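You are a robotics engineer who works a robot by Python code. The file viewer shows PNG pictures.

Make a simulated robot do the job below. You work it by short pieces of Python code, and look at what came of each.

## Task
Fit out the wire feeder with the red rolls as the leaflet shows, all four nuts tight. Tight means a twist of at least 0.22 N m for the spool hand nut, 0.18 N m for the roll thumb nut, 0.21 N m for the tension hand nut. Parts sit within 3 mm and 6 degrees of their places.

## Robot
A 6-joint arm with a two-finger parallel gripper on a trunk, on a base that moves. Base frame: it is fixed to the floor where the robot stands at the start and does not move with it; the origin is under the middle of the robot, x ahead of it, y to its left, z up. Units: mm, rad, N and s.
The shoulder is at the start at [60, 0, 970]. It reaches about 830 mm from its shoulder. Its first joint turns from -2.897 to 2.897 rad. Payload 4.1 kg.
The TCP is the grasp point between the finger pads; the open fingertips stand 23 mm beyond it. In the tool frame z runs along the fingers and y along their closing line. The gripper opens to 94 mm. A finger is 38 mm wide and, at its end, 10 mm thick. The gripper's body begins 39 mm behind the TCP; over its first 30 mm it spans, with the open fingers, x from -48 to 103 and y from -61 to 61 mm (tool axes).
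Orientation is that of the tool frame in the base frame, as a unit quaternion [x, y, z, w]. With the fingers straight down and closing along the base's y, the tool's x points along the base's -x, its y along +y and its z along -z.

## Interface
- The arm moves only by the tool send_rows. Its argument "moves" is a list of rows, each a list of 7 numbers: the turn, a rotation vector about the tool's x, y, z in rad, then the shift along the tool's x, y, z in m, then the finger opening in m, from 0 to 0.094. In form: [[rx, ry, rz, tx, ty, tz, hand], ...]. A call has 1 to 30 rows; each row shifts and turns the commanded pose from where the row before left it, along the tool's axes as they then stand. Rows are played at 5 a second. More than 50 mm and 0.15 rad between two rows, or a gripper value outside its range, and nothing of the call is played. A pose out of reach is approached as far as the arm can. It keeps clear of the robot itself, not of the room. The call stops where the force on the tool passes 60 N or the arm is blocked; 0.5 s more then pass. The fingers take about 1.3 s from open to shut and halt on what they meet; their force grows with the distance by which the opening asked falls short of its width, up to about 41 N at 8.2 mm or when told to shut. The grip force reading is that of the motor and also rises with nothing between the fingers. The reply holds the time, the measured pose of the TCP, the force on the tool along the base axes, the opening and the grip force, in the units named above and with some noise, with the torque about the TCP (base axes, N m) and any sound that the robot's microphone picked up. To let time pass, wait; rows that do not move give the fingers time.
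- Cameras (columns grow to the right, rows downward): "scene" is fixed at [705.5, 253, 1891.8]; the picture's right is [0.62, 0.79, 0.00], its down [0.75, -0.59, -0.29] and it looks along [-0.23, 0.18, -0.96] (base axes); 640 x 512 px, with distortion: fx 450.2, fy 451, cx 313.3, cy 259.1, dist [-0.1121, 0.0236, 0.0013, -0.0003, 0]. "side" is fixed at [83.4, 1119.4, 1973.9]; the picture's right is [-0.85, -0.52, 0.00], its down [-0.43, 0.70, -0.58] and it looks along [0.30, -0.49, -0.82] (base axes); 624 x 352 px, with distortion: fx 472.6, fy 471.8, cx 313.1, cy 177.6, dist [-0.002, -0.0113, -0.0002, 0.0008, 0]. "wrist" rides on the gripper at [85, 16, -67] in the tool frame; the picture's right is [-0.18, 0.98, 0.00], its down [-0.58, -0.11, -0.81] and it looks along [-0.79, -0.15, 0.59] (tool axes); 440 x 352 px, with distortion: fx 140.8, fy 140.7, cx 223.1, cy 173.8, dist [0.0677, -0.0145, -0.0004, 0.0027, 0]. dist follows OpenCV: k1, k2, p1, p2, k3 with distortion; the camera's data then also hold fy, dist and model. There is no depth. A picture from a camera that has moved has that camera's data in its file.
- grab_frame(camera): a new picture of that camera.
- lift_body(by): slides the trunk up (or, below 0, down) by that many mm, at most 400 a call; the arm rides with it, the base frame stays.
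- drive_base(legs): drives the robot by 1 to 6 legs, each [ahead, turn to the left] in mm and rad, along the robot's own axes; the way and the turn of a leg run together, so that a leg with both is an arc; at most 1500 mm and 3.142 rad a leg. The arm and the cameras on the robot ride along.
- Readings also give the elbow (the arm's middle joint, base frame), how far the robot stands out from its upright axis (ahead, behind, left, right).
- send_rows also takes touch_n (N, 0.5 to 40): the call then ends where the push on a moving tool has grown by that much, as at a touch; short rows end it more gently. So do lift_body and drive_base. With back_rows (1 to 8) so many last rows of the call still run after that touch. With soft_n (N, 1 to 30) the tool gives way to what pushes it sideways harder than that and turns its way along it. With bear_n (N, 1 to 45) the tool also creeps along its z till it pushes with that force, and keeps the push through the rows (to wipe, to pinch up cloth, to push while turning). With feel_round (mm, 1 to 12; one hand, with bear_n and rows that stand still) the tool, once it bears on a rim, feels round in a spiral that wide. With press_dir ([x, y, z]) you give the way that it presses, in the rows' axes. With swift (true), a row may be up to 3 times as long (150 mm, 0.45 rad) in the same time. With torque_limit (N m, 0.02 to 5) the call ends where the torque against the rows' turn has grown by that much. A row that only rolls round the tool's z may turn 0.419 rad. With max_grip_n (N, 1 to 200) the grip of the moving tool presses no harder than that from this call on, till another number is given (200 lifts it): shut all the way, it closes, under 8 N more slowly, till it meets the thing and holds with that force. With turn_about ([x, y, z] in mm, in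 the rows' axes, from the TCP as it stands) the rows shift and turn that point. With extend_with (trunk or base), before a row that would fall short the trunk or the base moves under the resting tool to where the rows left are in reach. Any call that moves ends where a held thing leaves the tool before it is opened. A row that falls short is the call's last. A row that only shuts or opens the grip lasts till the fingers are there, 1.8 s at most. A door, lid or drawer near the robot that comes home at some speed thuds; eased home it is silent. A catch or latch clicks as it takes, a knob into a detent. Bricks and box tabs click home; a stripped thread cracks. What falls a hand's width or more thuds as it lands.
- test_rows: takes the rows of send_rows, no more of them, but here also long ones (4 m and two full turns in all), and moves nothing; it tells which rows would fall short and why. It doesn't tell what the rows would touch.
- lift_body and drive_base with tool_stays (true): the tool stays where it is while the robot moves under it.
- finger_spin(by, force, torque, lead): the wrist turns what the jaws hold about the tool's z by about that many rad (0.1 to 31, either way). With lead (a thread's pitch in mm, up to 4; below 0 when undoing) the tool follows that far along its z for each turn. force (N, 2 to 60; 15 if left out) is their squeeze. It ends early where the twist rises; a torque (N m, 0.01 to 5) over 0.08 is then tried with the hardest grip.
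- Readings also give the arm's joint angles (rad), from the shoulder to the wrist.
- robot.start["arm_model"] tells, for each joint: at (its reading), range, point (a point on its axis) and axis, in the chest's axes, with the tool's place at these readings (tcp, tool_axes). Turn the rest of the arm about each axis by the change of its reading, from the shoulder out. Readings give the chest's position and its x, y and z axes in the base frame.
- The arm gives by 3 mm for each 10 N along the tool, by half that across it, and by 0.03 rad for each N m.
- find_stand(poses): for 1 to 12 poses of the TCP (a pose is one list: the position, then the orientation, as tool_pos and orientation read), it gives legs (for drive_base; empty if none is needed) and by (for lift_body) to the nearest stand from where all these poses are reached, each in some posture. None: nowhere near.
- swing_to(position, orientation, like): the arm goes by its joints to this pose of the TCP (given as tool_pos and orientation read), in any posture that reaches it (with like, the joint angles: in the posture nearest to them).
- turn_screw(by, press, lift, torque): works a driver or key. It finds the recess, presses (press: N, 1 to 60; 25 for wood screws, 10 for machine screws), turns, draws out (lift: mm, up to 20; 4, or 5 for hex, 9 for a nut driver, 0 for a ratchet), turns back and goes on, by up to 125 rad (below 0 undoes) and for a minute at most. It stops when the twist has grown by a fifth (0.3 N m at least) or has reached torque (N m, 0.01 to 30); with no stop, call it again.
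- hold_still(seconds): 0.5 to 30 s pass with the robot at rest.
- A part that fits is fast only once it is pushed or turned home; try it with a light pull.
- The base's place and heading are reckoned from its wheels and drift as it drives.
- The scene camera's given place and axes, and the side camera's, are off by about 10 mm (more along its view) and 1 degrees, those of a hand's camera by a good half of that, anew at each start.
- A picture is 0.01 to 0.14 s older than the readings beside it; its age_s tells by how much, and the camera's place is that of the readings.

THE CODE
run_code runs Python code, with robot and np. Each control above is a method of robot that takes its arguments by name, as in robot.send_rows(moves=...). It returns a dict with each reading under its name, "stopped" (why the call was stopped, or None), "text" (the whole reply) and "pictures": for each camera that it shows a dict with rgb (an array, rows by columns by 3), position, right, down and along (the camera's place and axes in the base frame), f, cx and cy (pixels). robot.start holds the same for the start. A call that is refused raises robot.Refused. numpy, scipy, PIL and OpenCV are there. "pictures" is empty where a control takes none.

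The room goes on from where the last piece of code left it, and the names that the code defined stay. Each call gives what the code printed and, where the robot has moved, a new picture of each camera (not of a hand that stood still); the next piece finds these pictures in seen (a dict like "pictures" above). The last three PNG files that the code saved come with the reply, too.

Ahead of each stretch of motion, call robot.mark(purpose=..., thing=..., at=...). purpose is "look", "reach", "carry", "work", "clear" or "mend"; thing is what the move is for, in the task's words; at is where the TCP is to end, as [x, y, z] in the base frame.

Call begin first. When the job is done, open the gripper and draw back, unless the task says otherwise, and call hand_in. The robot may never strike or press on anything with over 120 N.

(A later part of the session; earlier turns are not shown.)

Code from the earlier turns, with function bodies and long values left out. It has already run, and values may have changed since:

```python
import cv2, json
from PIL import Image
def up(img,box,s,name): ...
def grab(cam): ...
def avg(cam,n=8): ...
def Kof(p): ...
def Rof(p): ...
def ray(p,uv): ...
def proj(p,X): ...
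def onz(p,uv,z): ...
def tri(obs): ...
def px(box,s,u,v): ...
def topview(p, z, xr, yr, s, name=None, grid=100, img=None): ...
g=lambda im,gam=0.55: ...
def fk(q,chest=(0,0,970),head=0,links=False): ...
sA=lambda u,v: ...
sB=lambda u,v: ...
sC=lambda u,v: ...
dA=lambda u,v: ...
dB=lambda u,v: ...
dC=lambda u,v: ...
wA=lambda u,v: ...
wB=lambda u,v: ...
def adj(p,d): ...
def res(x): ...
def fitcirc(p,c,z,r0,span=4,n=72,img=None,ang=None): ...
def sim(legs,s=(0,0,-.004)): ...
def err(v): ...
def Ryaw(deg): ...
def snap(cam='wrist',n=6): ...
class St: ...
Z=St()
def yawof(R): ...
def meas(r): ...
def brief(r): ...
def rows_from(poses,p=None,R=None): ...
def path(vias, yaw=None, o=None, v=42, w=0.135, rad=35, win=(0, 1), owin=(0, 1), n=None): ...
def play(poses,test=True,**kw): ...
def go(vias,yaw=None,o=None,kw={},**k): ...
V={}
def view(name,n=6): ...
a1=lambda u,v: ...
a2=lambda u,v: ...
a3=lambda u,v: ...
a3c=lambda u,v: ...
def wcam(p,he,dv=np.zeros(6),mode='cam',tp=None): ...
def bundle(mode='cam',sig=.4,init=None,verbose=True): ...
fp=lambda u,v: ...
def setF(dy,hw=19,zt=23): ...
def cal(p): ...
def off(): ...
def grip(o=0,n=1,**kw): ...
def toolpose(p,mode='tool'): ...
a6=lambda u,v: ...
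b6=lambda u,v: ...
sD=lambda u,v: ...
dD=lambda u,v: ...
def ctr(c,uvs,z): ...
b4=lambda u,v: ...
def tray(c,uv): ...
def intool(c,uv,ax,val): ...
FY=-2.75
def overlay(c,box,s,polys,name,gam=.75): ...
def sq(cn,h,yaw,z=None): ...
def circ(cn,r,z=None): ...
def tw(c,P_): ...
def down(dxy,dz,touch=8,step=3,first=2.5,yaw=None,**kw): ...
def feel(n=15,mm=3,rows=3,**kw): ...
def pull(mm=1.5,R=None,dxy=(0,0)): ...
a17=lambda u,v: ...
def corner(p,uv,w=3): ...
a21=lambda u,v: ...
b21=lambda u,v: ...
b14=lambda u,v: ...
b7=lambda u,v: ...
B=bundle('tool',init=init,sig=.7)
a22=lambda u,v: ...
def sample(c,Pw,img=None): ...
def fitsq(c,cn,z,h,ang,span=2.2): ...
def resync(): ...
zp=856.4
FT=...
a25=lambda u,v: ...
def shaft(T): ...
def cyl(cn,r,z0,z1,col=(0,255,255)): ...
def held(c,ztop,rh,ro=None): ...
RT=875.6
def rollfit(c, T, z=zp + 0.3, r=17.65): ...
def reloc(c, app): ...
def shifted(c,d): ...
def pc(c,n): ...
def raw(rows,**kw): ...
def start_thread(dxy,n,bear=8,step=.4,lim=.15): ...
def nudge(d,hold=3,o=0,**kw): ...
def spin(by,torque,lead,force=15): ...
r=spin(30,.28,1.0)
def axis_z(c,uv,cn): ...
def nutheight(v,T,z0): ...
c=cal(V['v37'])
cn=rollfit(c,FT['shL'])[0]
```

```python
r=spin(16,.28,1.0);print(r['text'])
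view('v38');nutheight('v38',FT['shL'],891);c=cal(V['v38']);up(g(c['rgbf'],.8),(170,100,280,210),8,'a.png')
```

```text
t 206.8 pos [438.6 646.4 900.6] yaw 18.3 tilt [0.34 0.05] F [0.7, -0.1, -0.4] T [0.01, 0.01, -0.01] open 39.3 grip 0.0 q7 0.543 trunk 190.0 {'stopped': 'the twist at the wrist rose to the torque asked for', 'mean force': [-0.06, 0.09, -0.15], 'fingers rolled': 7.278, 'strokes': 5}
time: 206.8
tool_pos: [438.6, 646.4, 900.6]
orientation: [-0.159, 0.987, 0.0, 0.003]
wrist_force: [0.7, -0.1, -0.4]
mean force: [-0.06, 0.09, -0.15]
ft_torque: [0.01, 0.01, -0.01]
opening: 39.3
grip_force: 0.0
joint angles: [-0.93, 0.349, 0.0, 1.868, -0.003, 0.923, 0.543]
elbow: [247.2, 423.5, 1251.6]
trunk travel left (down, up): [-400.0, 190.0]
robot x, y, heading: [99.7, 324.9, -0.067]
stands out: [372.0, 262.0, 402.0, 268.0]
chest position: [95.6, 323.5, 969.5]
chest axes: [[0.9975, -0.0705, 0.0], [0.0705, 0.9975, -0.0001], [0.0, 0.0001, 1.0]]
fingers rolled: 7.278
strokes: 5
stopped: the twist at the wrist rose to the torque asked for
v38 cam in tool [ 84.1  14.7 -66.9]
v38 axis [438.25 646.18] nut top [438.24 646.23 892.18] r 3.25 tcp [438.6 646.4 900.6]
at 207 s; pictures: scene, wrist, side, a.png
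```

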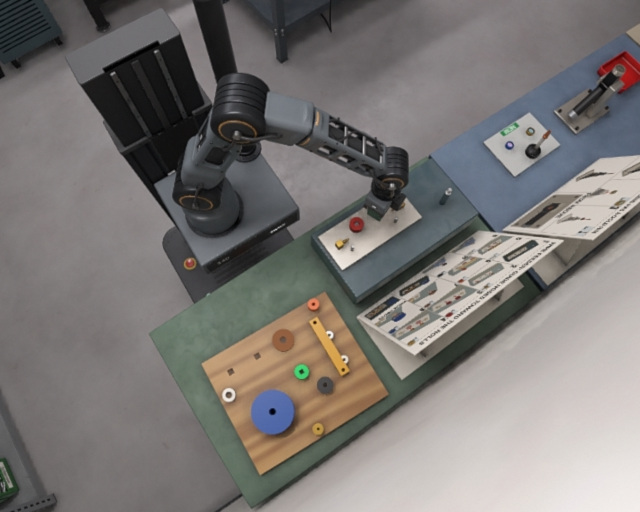

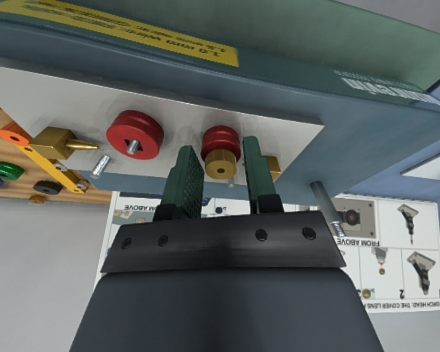

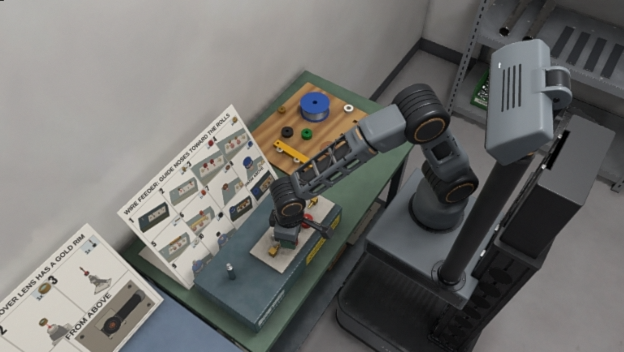

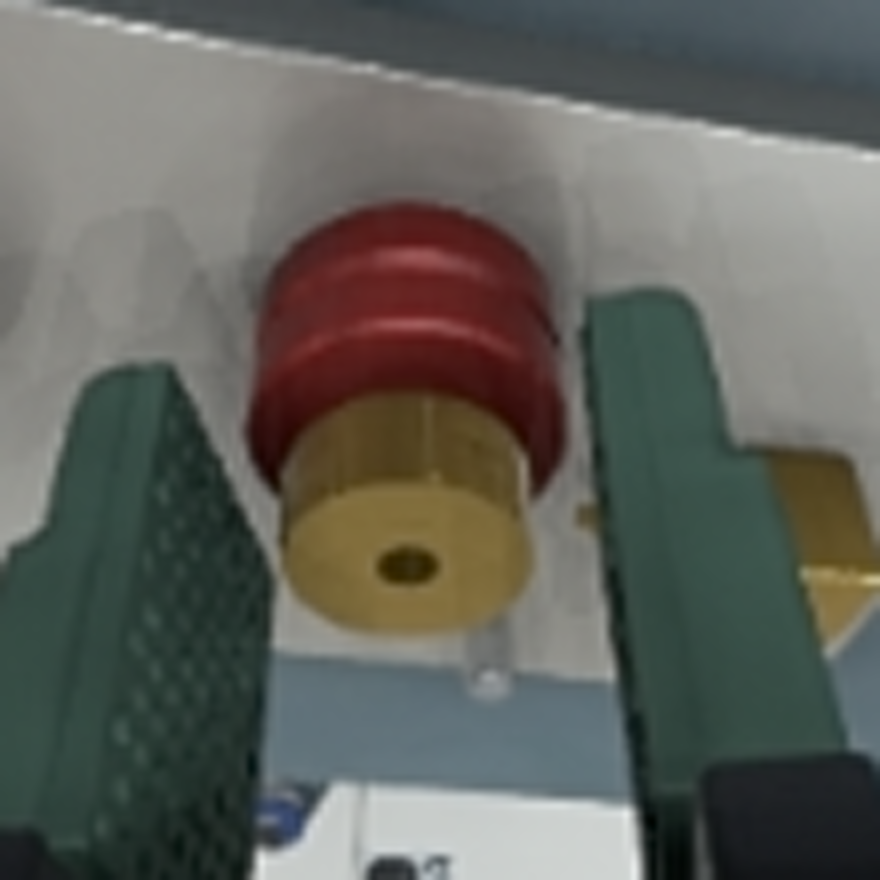

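```python
im=np.ascontiguousarray(np.rot90(g(V['v38']['rgbf'],.7)[0:110,0:440],2));Image.fromarray(cv2.resize(im,None,fx=3.4,fy=3.4,interpolation=cv2.INTER_CUBIC)).save('b.png')
G=B.P['nutB'];Z.o=39
robot.mark(purpose='reach',thing='second roll thumb nut',at=[float(G[0]),float(G[1]),801])
go([[Z.p[0],Z.p[1],945],[520,390,940],[725,220,895],[G[0],G[1],865],[G[0],G[1],823]],yaw=12,o=38,rad=40,win=(.1,.9))
view('v39');c=cal(V['v39'])
f=fitcirc(c,G,G[2],13.2,4);f2=fitcirc(c,f[0],G[2],3.1,1.5);print(f,f2,c['T_p'])
up(g(c['rgbf'],.9),(120,40,330,220),4,'a.png')
```

```text
t 210.8 pos [760.  205.9 824.1] yaw 12.2 tilt [ 0.25 -0.2 ] F [-0.5, -0.5, -0.8] T [0.01, -0.02, 0.01] open 38.4 grip 0.1 q7 -0.393 trunk 190.0 {"joints allow a turn about the tool's z of": [3.316, -2.618]}
   off cmd [-3.  -1.8  1.1] rows 18
v39 cam in tool [ 84.3  14.4 -68.1]
(array([763.25495064, 208.21127463]), np.float64(13.034797324172448), np.float64(0.0991834615370486)) (array([763.19591901, 208.1476338 ]), np.float64(3.2227867740594793), np.float64(0.08747083710671921)) [760.  205.9 824.1]
at 211 s; pictures: scene, wrist, side, b.png, a.png
```

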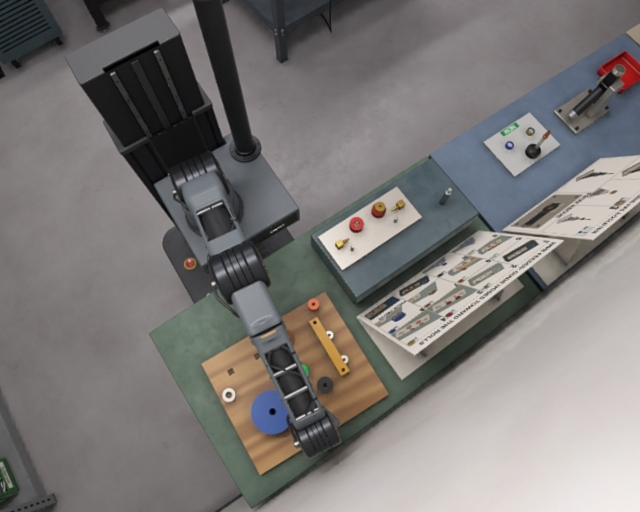

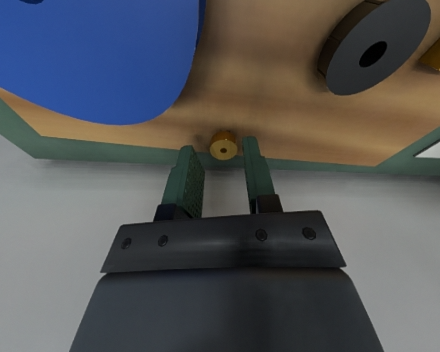

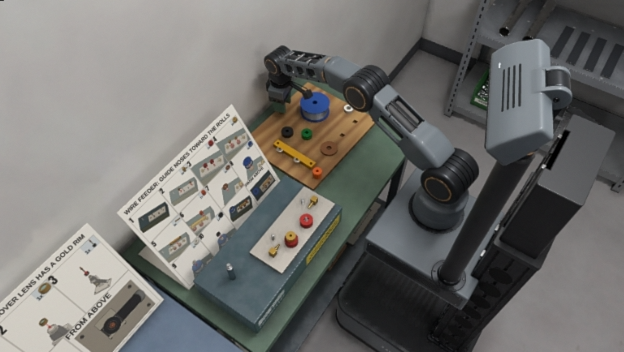

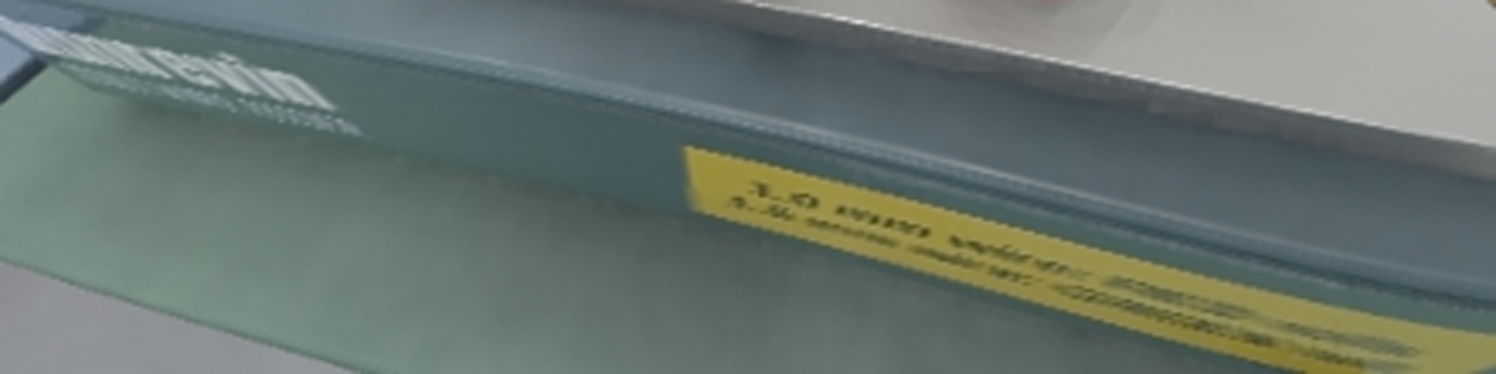

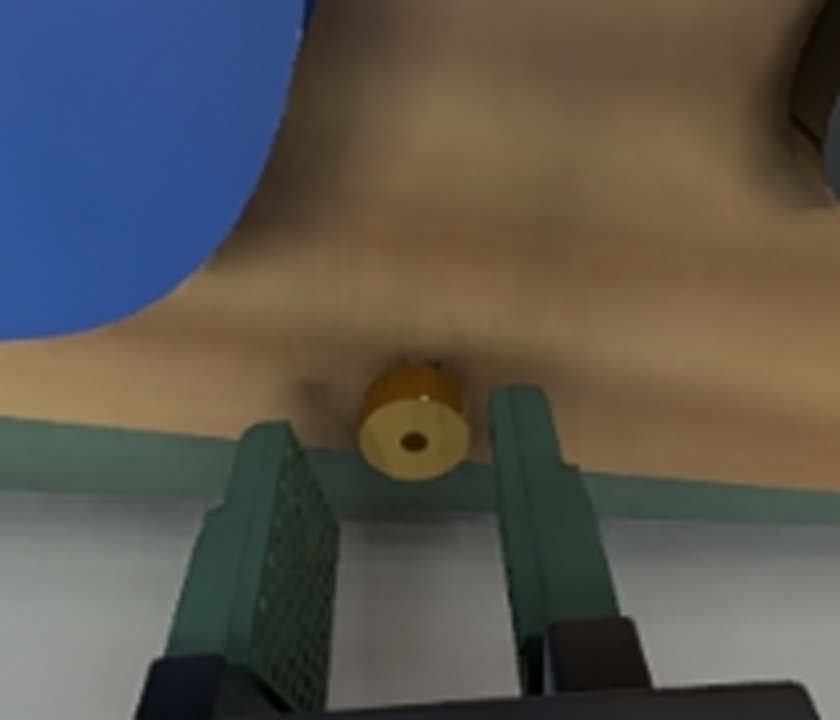

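```python
go([Z.p+[3.3,2.3,-7],Z.p+[3.3,2.3,-22.8]],v=12,rad=4,kw=dict(touch_n=10))
grip(0)
view('v40');c=cal(V['v40']);hn=held(c,c['T_p'][2]-788.8,3.15)
assert Z.r['opening']>22
T=FT['shR'];o_=np.array([1.5,1,0])
robot.mark(purpose='carry',thing='second roll thumb nut',at=[435.6,575.3,911])
go([Z.p+[-3,0,75],[560,340,930],np.array([T[0]+12,T[1]-50,940])+o_,np.array([T[0],T[1],924])+o_],yaw=160,rad=50,win=(.1,.98),w=.147)
view('v41');c=cal(V['v41']);hn=held(c,hn[2],3.15)
def studcheck(c,names=('plate1','plate4')):
    app=[pc(c,n) for n in names]+[([*FT[n][:2],zp+.3],rollfit(c,FT[n])[0]) for n in('shL','shR')]
    d,e=reloc(c,app);c2=shifted(c,d);print(d.round(2),e,'bore',tw(c2,[hn[0],hn[1],hn[2]+15.5]).round(2),'direct',(np.array(app[-1][1])-tw(c,[hn[0],hn[1],hn[2]+15.5])[:2]).round(2));return c2
c2=studcheck(c)
overlay(c2,(180,90,270,190),10,[(circ(T,17.6,RT),(0,255,255)),(sq(T,5.3,FY,RT),(255,128,0)),(circ(T,2.8),(0,255,0))],'b.png',.8);
```

```text
t 212.3 pos [765.6 208.2 799.5] yaw 12.2 tilt [ 0.25 -0.2 ] F [-0.8, 0.4, -0.7] T [0.0, 0.01, -0.03] open 38.4 grip 0.1 q7 -0.387 trunk 190.0 {"joints allow a turn about the tool's z of": [3.316, -2.618]}
   off cmd [-0.7 -1.8 -0.7] rows 4
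t 213.0 pos [765.6 208.2 799.4] yaw 12.2 tilt [ 0.25 -0.2 ] F [-0.2, -0.3, -0.5] T [0.01, -0.03, -0.01] open 23.2 grip 40.5 q7 -0.387 trunk 190.0 {'mean force': [-0.13, 0.24, 0.05], "joints allow a turn about the tool's z of": [3.316, -2.618]}
   off cmd [-0.7 -1.8 -0.8] rows 1
v40 cam in tool [ 85.6  15.4 -67.2]
held [ 0.7  -0.33 10.6 ] r 3.24 0.1
t 218.1 pos [437.4 575.8 923.5] yaw 159.7 tilt [-0.38 -0.17] F [0.5, -0.1, 0.0] T [-0.01, 0.01, 0.0] open 23.2 grip 40.7 q7 -2.047 trunk 190.0 {"joints allow a turn about the tool's z of": [5.061, -0.873]}
   off cmd [ 0.3 -0.5 -0.5] rows 23
v41 cam in tool [ 83.9  16.9 -67.2]
held [ 0.73 -0.33 10.6 ] r 3.18 0.1
Traceback (most recent call last):
  File "code64", line 13, in <module>
    c2=studcheck(c)
  File "code64", line 11, in studcheck
    app=[pc(c,n) for n in names]+[([*FT[n][:2],zp+.3],rollfit(c,FT[n])[0]) for n in('shL','shR')]
         ~~^^^^^
  File "code56", line 12, in pc
    P_=B.P[n];return (P_,onz(c,corner(c,proj(c,P_)[0],4),P_[2])[0])
                               ~~~~~~^^^^^^^^^^^^^^^^^^^
  File "code35", line 7, in corner
    q=np.float32([[(np.array(uv)+.5)*3-.5]]);q=cv2.cornerSubPix(gr,q,(w*3,w*3),(2,2),(3,50,.001));return (q[0,0]+.5)/3-.5
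                                               ~~~~~~~~~~~~~~~~^^^^^^^^^^^^^^^^^^^^^^^^^^^^^^^^^^
cv2.error: OpenCV(4.12.0) /io/opencv/modules/imgproc/src/cornersubpix.cpp:99: error: (-215:Assertion failed) Rect(0, 0, src.cols, src.rows).contains(cT) in function 'cornerSubPix'
at 218 s; pictures: scene, wrist, side
```

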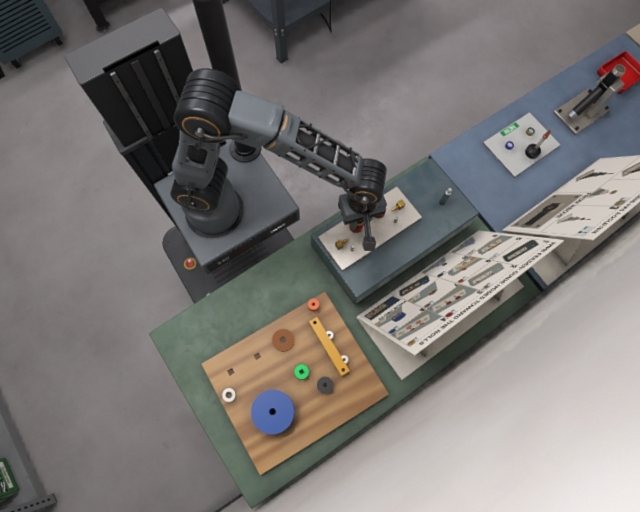

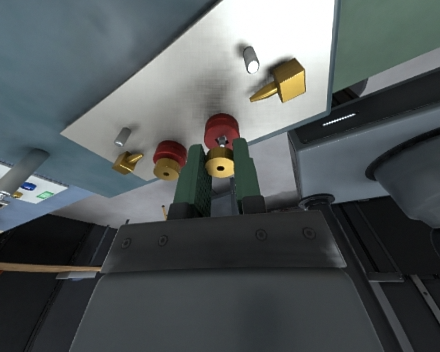

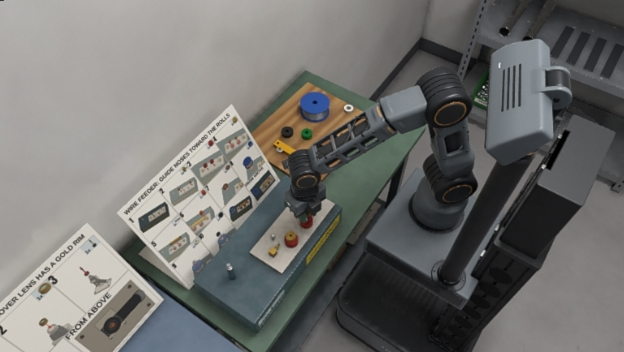

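```python
for v in('v39','v40'):
    cc=cal(V[v]);app=[]
    for n,r_ in(('black',20.3),('spool',50)):
        P_=B.P[n]
        if n=='black': f=fitcirc(cc,P_,P_[2],5.2,2.5);app.append((P_,f[0]));print(f)
    for n in('bd3','bd4'): app.append(pc(cc,n))
    d,e=reloc(cc,app);print(v,d.round(2),e,(cc['T_p']+d).round(2))
for v,zt in(('v33',11.8),('v41',10.6)):
    cc=cal(V[v]);a=np.arctan2(*(cc['position']-cc['T_p'])[[1,0]])
    ang=a+np.r_[np.linspace(-1,1,30),np.linspace(np.pi-1,np.pi+1,30)]
    f=fitcirc(cc,cc['T_p'],cc['T_p'][2]-zt,13.1,1.8,ang=ang);print(v,f[1],cc['T_R'].T@(np.r_[f[0],cc['T_p'][2]-zt]-cc['T_p']))
c=cal(V['v41']);c2=studcheck(c,('plate1','plate3'))
overlay(c2,(180,90,270,190),10,[(circ(T,17.6,RT),(0,255,255)),(sq(T,5.3,FY,RT),(255,128,0)),(circ(T,2.8),(0,255,0))],'b.png',.8);
```

```text
(array([692.51968298, 282.08417913]), np.float64(5.222145937467087), np.float64(0.09864507539309342))
v39 [ 0.08 -0.34  0.46] [ 0.44 -0.04  0.27 -0.15 -0.71  0.19  0.05] [760.08 205.56 824.56]
(array([693.56412711, 282.34591822]), np.float64(5.28635192493442), np.float64(0.005337001480742565))
v40 [-0.89 -0.04 -0.25] [ 0.33 -0.14  0.21 -0.08 -0.53  0.22 -0.03] [764.71 208.16 799.15]
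v33 13.129008657380966 [-0.3015356  -0.06077238 11.80066202]
v41 13.17919193413598 [ 0.7476391  -0.32350044 10.59593661]
[ 0.6   0.12 -0.15] [ 0.36 -0.61 -0.25 -0.32 -0.11  0.34 -0.    0.6  -0.01] bore [438.67 575.91 897.25] direct [-3.17  0.04]
at 218 s; pictures: b.png
```

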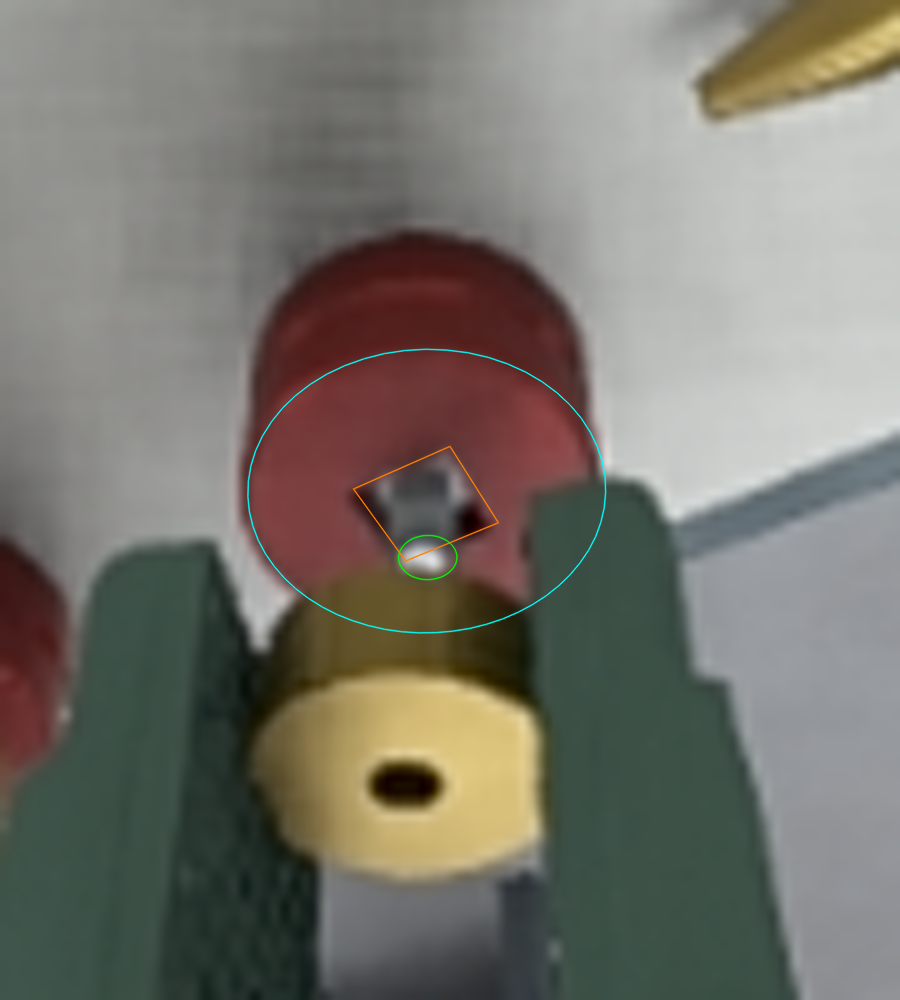

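```python
robot.mark(purpose='work',thing='second roll thumb nut',at=[435.6,575.3,902])
r=down((-3.3,-.1),24,touch=6,step=2.5,first=4)
view('v42');c=cal(V['v42']);c2=studcheck(c,('plate1','plate3'));held(c,hn[2],3.15)
up(g(c['rgbf'],.8),(180,100,270,200),8,'a.png')
```

```text
t 220.1 pos [434.2 573.5 909.1] yaw 159.7 tilt [-0.38 -0.17] F [0.5, -0.2, 1.5] T [0.01, -0.05, 0.0] open 23.1 grip 41.5 q7 -2.042 trunk 190.0 {'stopped': "stopped in row 8: the force on the tool changed by as much as was asked; the commanded pose now lies on the row's line, as far along as the tool got", "joints allow a turn about the tool's z of": [5.061, -0.873], 'stopped in row 8': "the force on the tool changed by as much as was asked; the commanded pose now lies on the row's line, as far along as the tool got"}
   off cmd [0. 0. 0.] rows 9
v42 cam in tool [ 82.6  15.7 -67.5]
[0.03 1.22 0.52] [ 0.32 -0.63 -0.15 -0.43 -0.23  0.4   0.07  0.66  0.05] bore [434.91 574.71 883.52] direct [1.11 1.02]
held [ 0.52 -0.21 10.59] r 3.22 0.1
at 220 s; pictures: scene, wrist, side, a.png
```

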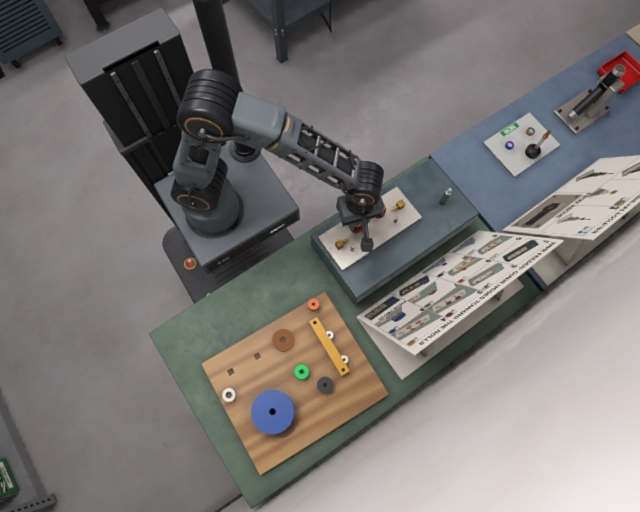

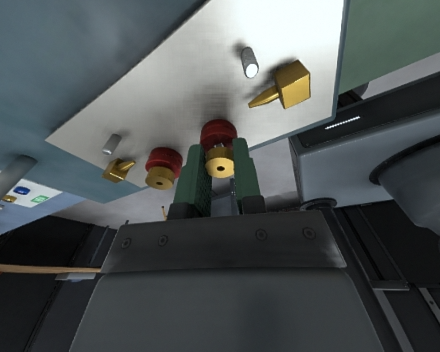

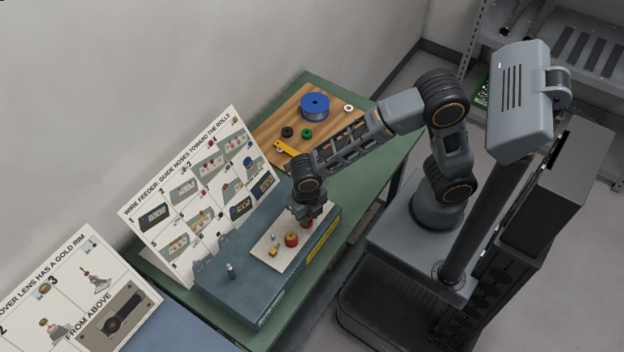

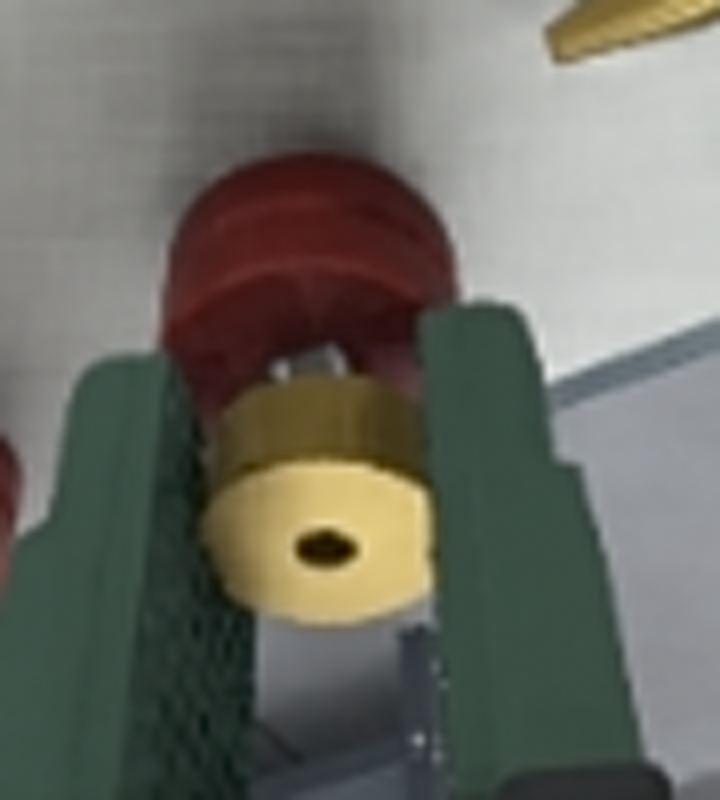

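```python
r=start_thread((.9,1.1),11)
view('v43');c=cal(V['v43']);held(c,hn[2],3.15)
up(g(c['rgbf'],.8),(180,100,270,200),8,'a.png')
```

```text
t 223.8 pos [434.7 574.8 905.3] yaw -92.1 tilt [ 0.16 -0.17] F [4.0, -4.7, 7.8] T [-0.25, -0.06, 0.0] open 22.9 grip 40.5 q7 2.358 trunk 190.0 {'mean force': [3.29, -4.11, 7.32], "joints allow a turn about the tool's z of": [0.524, -5.236]}
v43 cam in tool [ 82.4  16.  -67. ]
held [ 0.3  -0.11 10.59] r 3.17 0.19
at 224 s; pictures: scene, wrist, side, a.png
```

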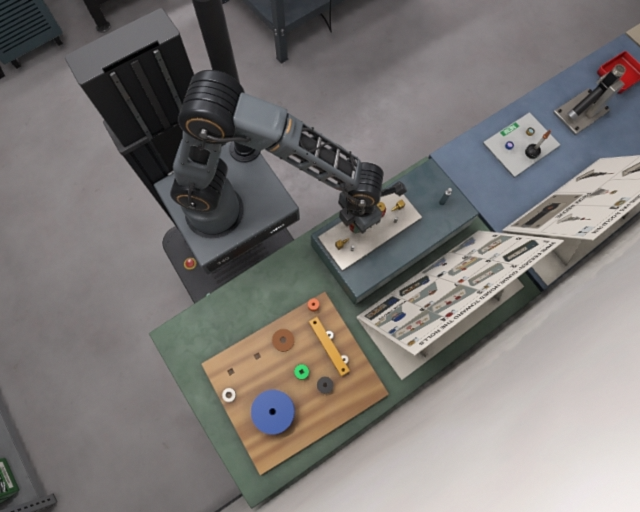

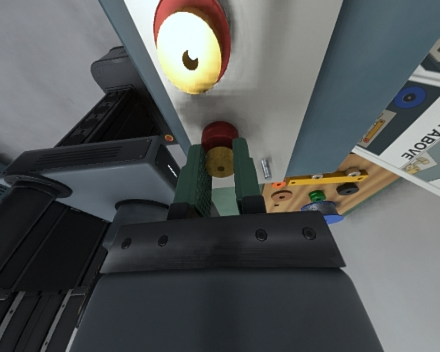

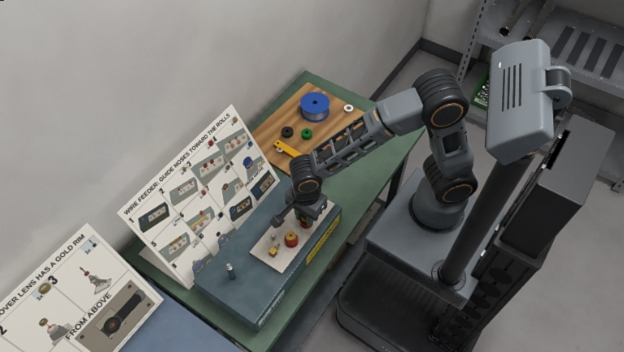

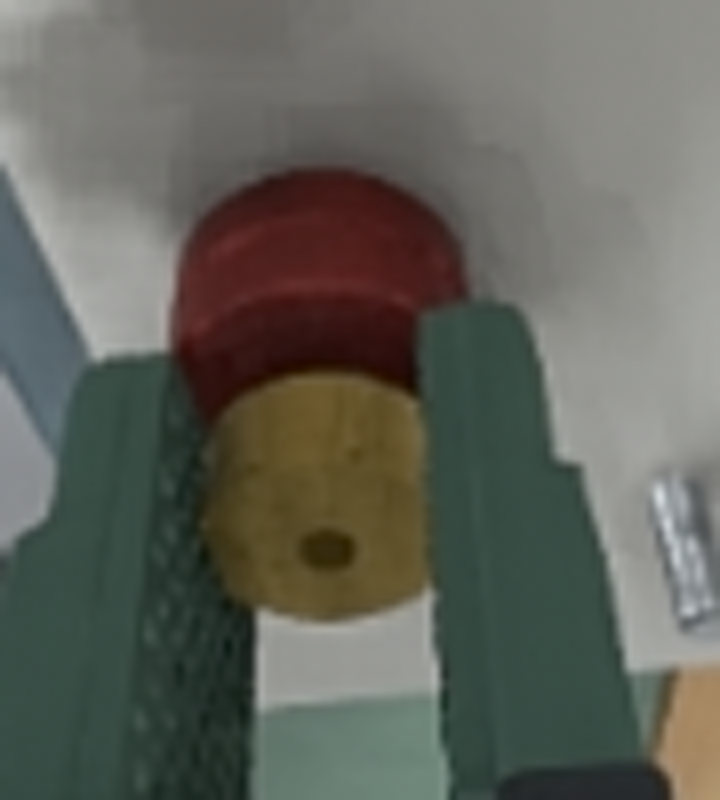

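```python
r=nudge([1.0,-1.0,5.0])
assert r['mean force'][2]<-2.5 and abs(Z.p[2]-905.3)<1.5
r=spin(30,.28,1.0)
view('v44');nutheight('v44',FT['shR'],892);c=cal(V['v44']);up(g(c['rgbf'],.8),(170,100,280,210),8,'a.png')
```

```text
t 224.6 pos [434.7 574.8 905.3] yaw -92.1 tilt [ 0.08 -0.24] F [0.3, -1.0, -5.7] T [-0.04, 0.02, 0.02] open 22.9 grip 41.2 q7 2.356 trunk 190.0 {'mean force': [0.55, -0.51, -5.44], "joints allow a turn about the tool's z of": [0.524, -5.236]}
t 293.0 pos [436.1 574.2 902.7] yaw -103.1 tilt [-0.79 -0.48] F [-1.2, -0.2, -0.6] T [-0.01, -0.02, 0.01] open 36.5 grip 0.1 q7 2.539 trunk 190.0 {'mean force': [-0.14, -0.07, -0.16], 'fingers rolled': 19.024, 'strokes': 7}
v44 cam in tool [ 84.5  15.5 -66.8]
v44 axis [435.4  574.23] nut top [435.77 574.06 892.78] r 3.22 tcp [436.1 574.2 902.7]
at 293 s; pictures: scene, wrist, side, a.png
```

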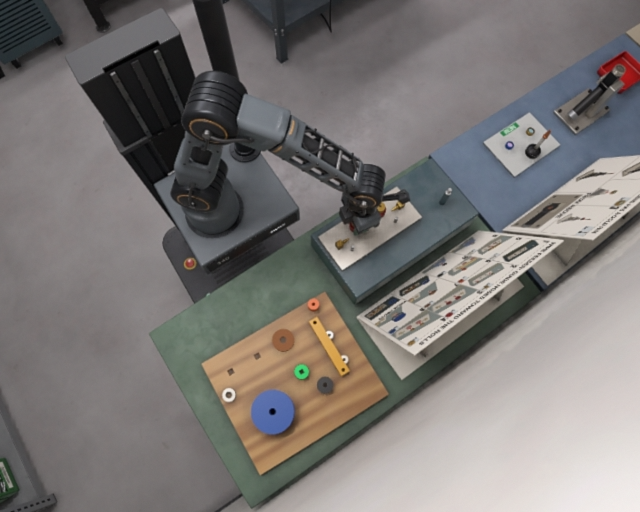

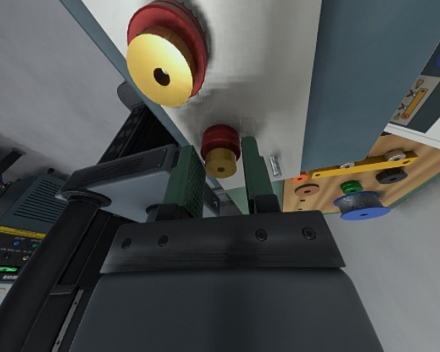

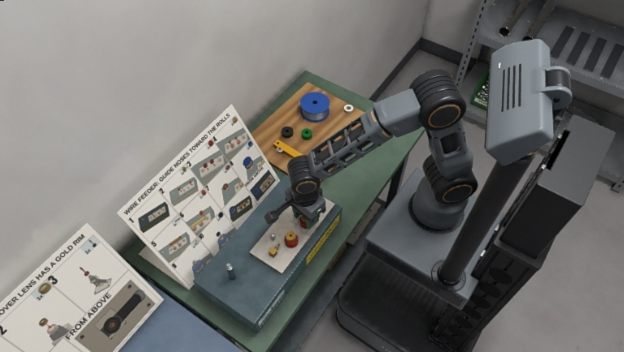

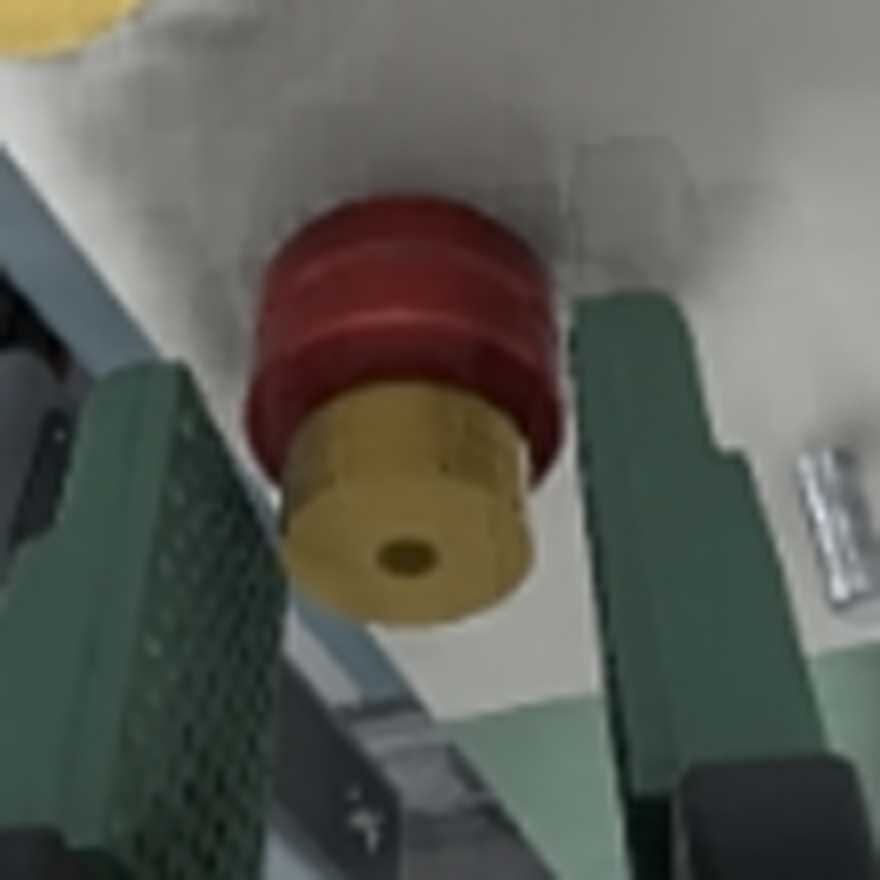

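```python
r=spin(16,.28,1.0)
view('v45');nutheight('v45',FT['shR'],892);c=cal(V['v45']);up(g(c['rgbf'],.8),(170,100,280,210),8,'a.png')
```

```text
t 328.1 pos [436.1 575.8 900.9] yaw -0.9 tilt [-1.03 -0.34] F [0.4, -0.5, -0.4] T [0.01, 0.01, 0.02] open 36.9 grip 0.1 q7 0.749 trunk 190.0 {'stopped': 'the twist at the wrist rose to the torque asked for', 'mean force': [-0.15, -0.18, 0.05], 'fingers rolled': 4.451, 'strokes': 4}
v45 cam in tool [ 85.1  14.2 -66.6]
v45 axis [435.03 575.85] nut top [435.01 575.77 892.16] r 3.14 tcp [436.1 575.8 900.9]
at 328 s; pictures: scene, wrist, side, a.png
```

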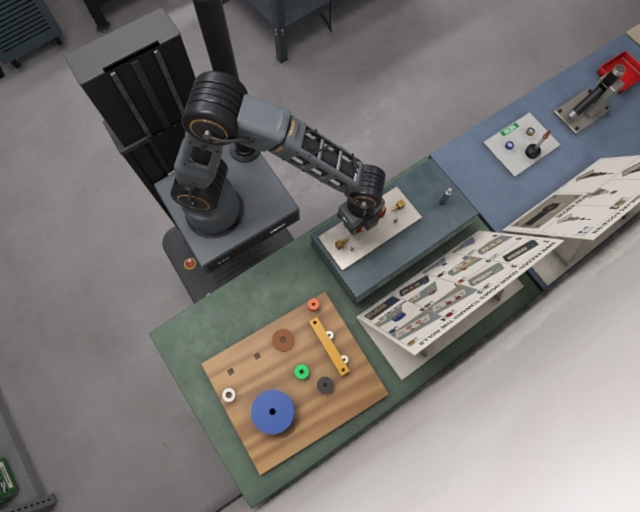

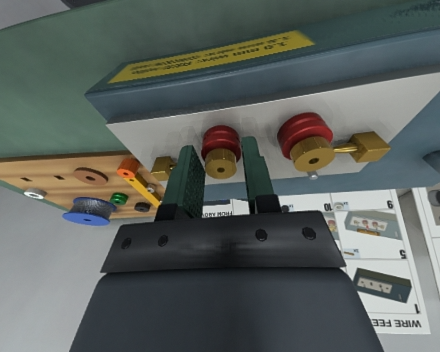

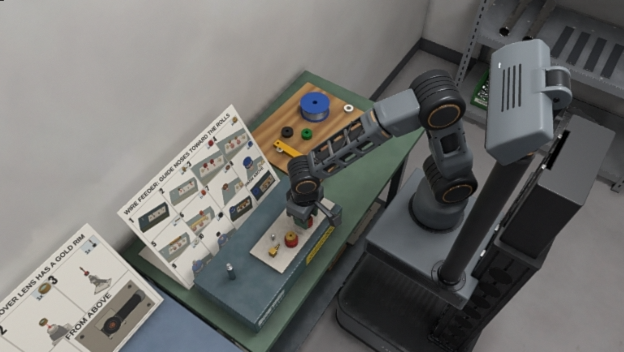

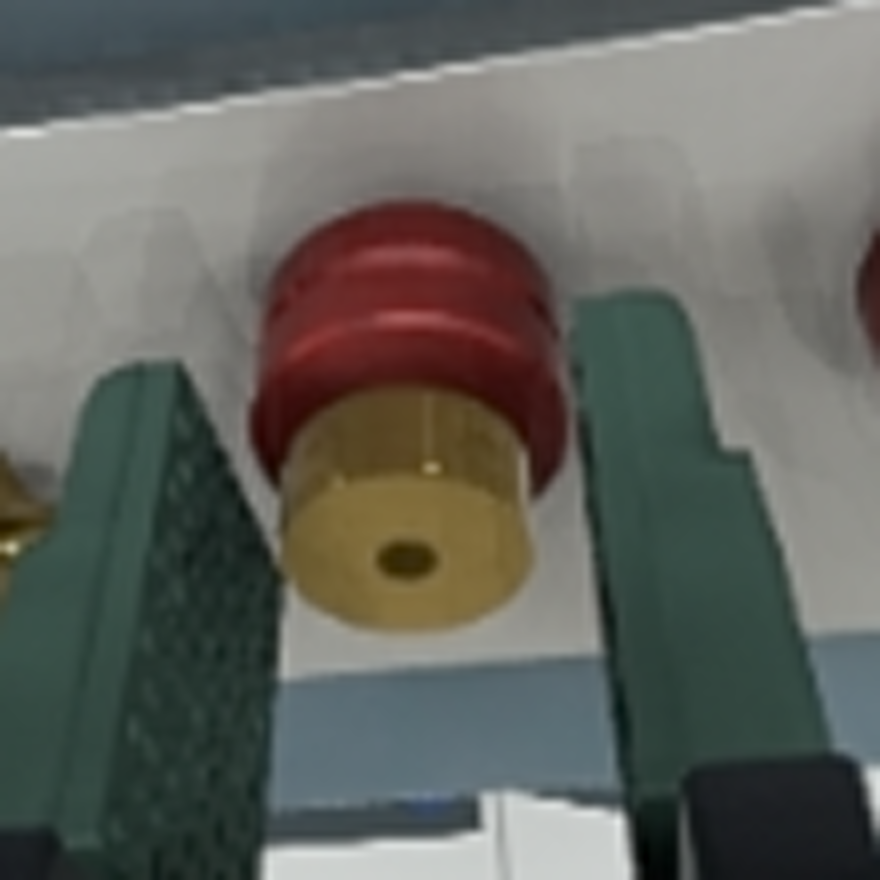

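```python
b1,b2=B.P['bar1'],B.P['bar2'];u=(b2-b1)/np.linalg.norm(b2-b1);G=b2-55*u;ya=np.degrees(np.arctan2(u[1],u[0]));print(G,ya)
robot.mark(purpose='reach',thing='pressure arm',at=[float(G[0]),float(G[1]),800])
go([[Z.p[0],Z.p[1],945],[520,420,935],[G[0]-10,G[1]+5,875],[G[0],G[1],855],[G[0],G[1],824]],yaw=ya,o=35,rad=40,win=(.15,.9))
view('v46');c=cal(V['v46'])
f1=fitcirc(c,b1,b1[2],4.5,3);f2=fitcirc(c,b2,b1[2],4.5,3);print(f1,f2,c['T_p'])
up(g(c['rgbf'],.9),(120,0,330,220),4,'a.png')
topview(c,785,(540,710),(315,385),7,'b.png',grid=10,img=g(c['rgbf'],.8));
```

```text
[635.92267045 345.35354274 789.14741895] -6.346790100178136
t 331.0 pos [636.1 342.6 823.4] yaw -6.7 tilt [-0.24 -0.1 ] F [0.5, 0.6, 0.3] T [0.0, 0.02, 0.0] open 35.4 grip 0.2 q7 0.166 trunk 190.0 {"joints allow a turn about the tool's z of": [2.793, -3.142]}
   off cmd [ 0.2 -2.8 -0.6] rows 12
v46 cam in tool [ 85.   14.3 -66.3]
(array([556.89192878, 353.72487279]), np.float64(4.5984161488867645), np.float64(0.005890375235241052)) (array([690.54588797, 339.25071794]), np.float64(4.390748320999098), np.float64(0.10419963400011323)) [636.1 342.6 823.4]
at 331 s; pictures: scene, wrist, side, a.png, b.png
```

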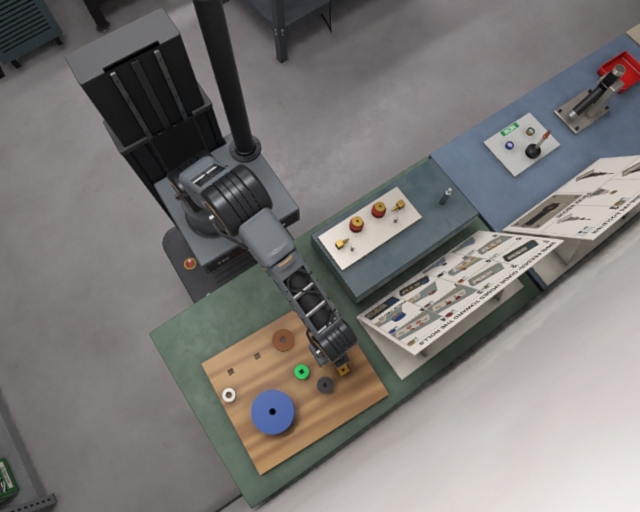

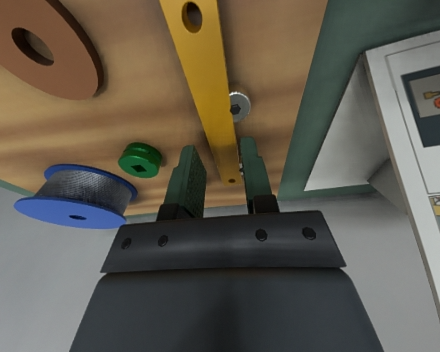

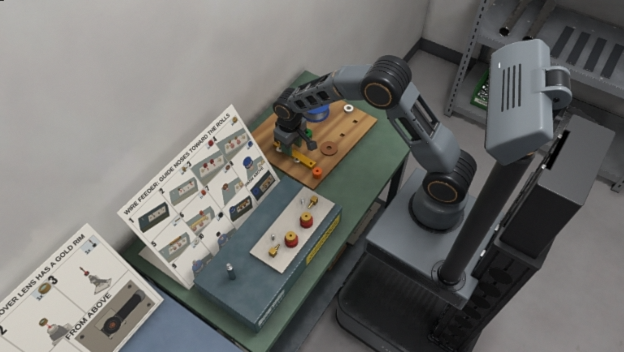

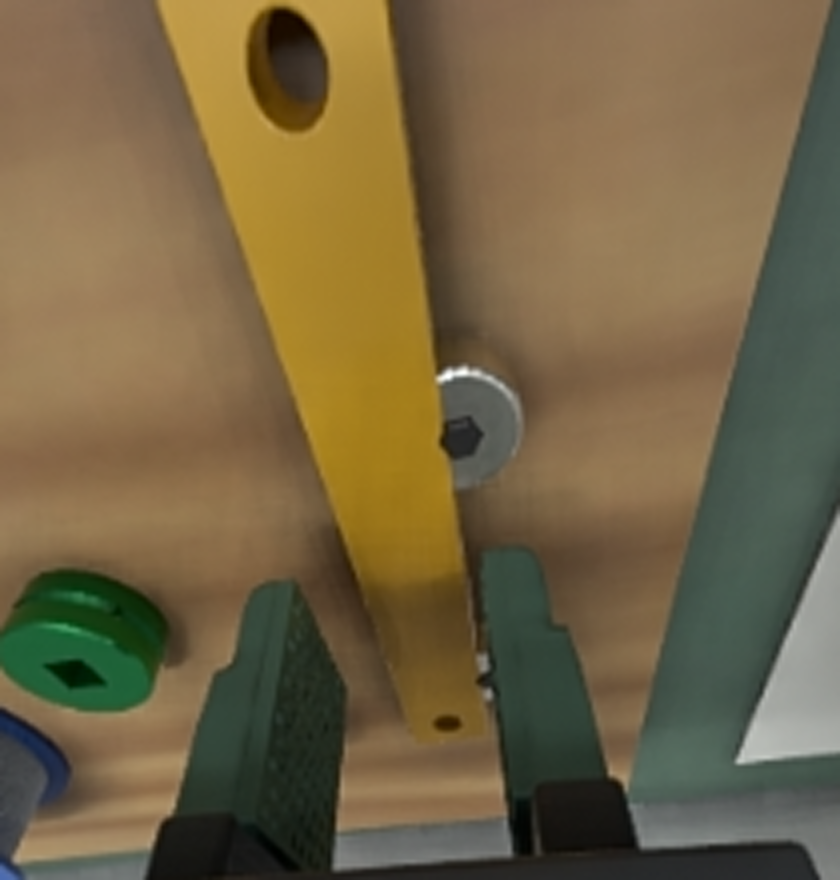

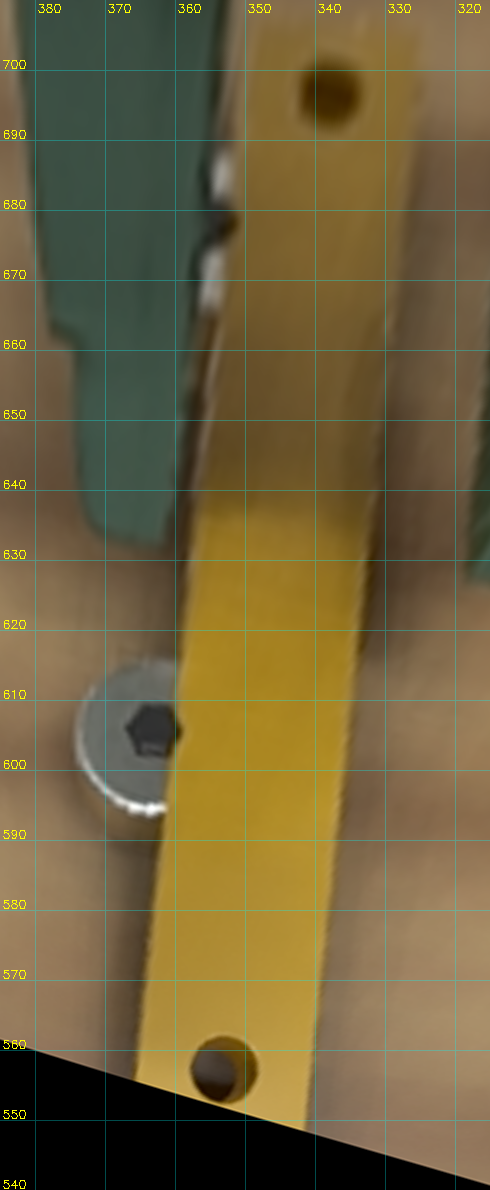

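```python
go([Z.p+[.5,2.4,-7],Z.p+[.5,2.4,-23]],yaw=yawof(Z.R)+.5,v=12,rad=4,kw=dict(touch_n=8))
assert not Z.r['stopped']
grip(0)
view('v47');c=cal(V['v47'])
f1=fitcirc(c,b1,b1[2],4.5,2.5);f2=fitcirc(c,b2,b1[2],4.5,3);print(f1,f2,c['T_p'])
hb1=c['T_R'].T@(np.r_[f1[0],b1[2]]-c['T_p']);hb2=c['T_R'].T@(np.r_[f2[0],b1[2]]-c['T_p']);print(hb1,hb2)
up(g(c['rgbf'],.9),(120,0,330,220),4,'a.png')
```

```text
t 332.4 pos [635.5 346.2 800.2] yaw -6.0 tilt [-0.11  0.12] F [0.7, 0.1, 0.2] T [0.0, 0.02, -0.01] open 35.4 grip 0.1 q7 0.164 trunk 190.0 {"joints allow a turn about the tool's z of": [2.793, -3.142]}
   off cmd [-0.9 -1.6 -0.8] rows 4
t 333.4 pos [635.2 344.3 801.2] yaw -6.0 tilt [0.01 0.11] F [-0.3, -1.2, -0.4] T [-0.01, 0.05, -0.04] open 23.1 grip 40.9 q7 0.164 trunk 190.0 {'mean force': [0.04, 0.11, -0.08], "joints allow a turn about the tool's z of": [2.793, -3.142]}
   off cmd [-1.2 -3.5  0.2] rows 1
v47 cam in tool [ 84.8  18.2 -67.4]
(array([557.04900371, 352.63787316]), np.float64(4.60028971421937), np.float64(0.0005860292948258738)) (array([690.99484354, 339.12806134]), np.float64(4.778229519168995), np.float64(0.39321035372834245)) [635.2 344.3 801.2]
[78.57976678  0.08396047 12.13091355] [-56.04411036   0.70685461  11.96741727]
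at 333 s; pictures: scene, wrist, side, a.png
```

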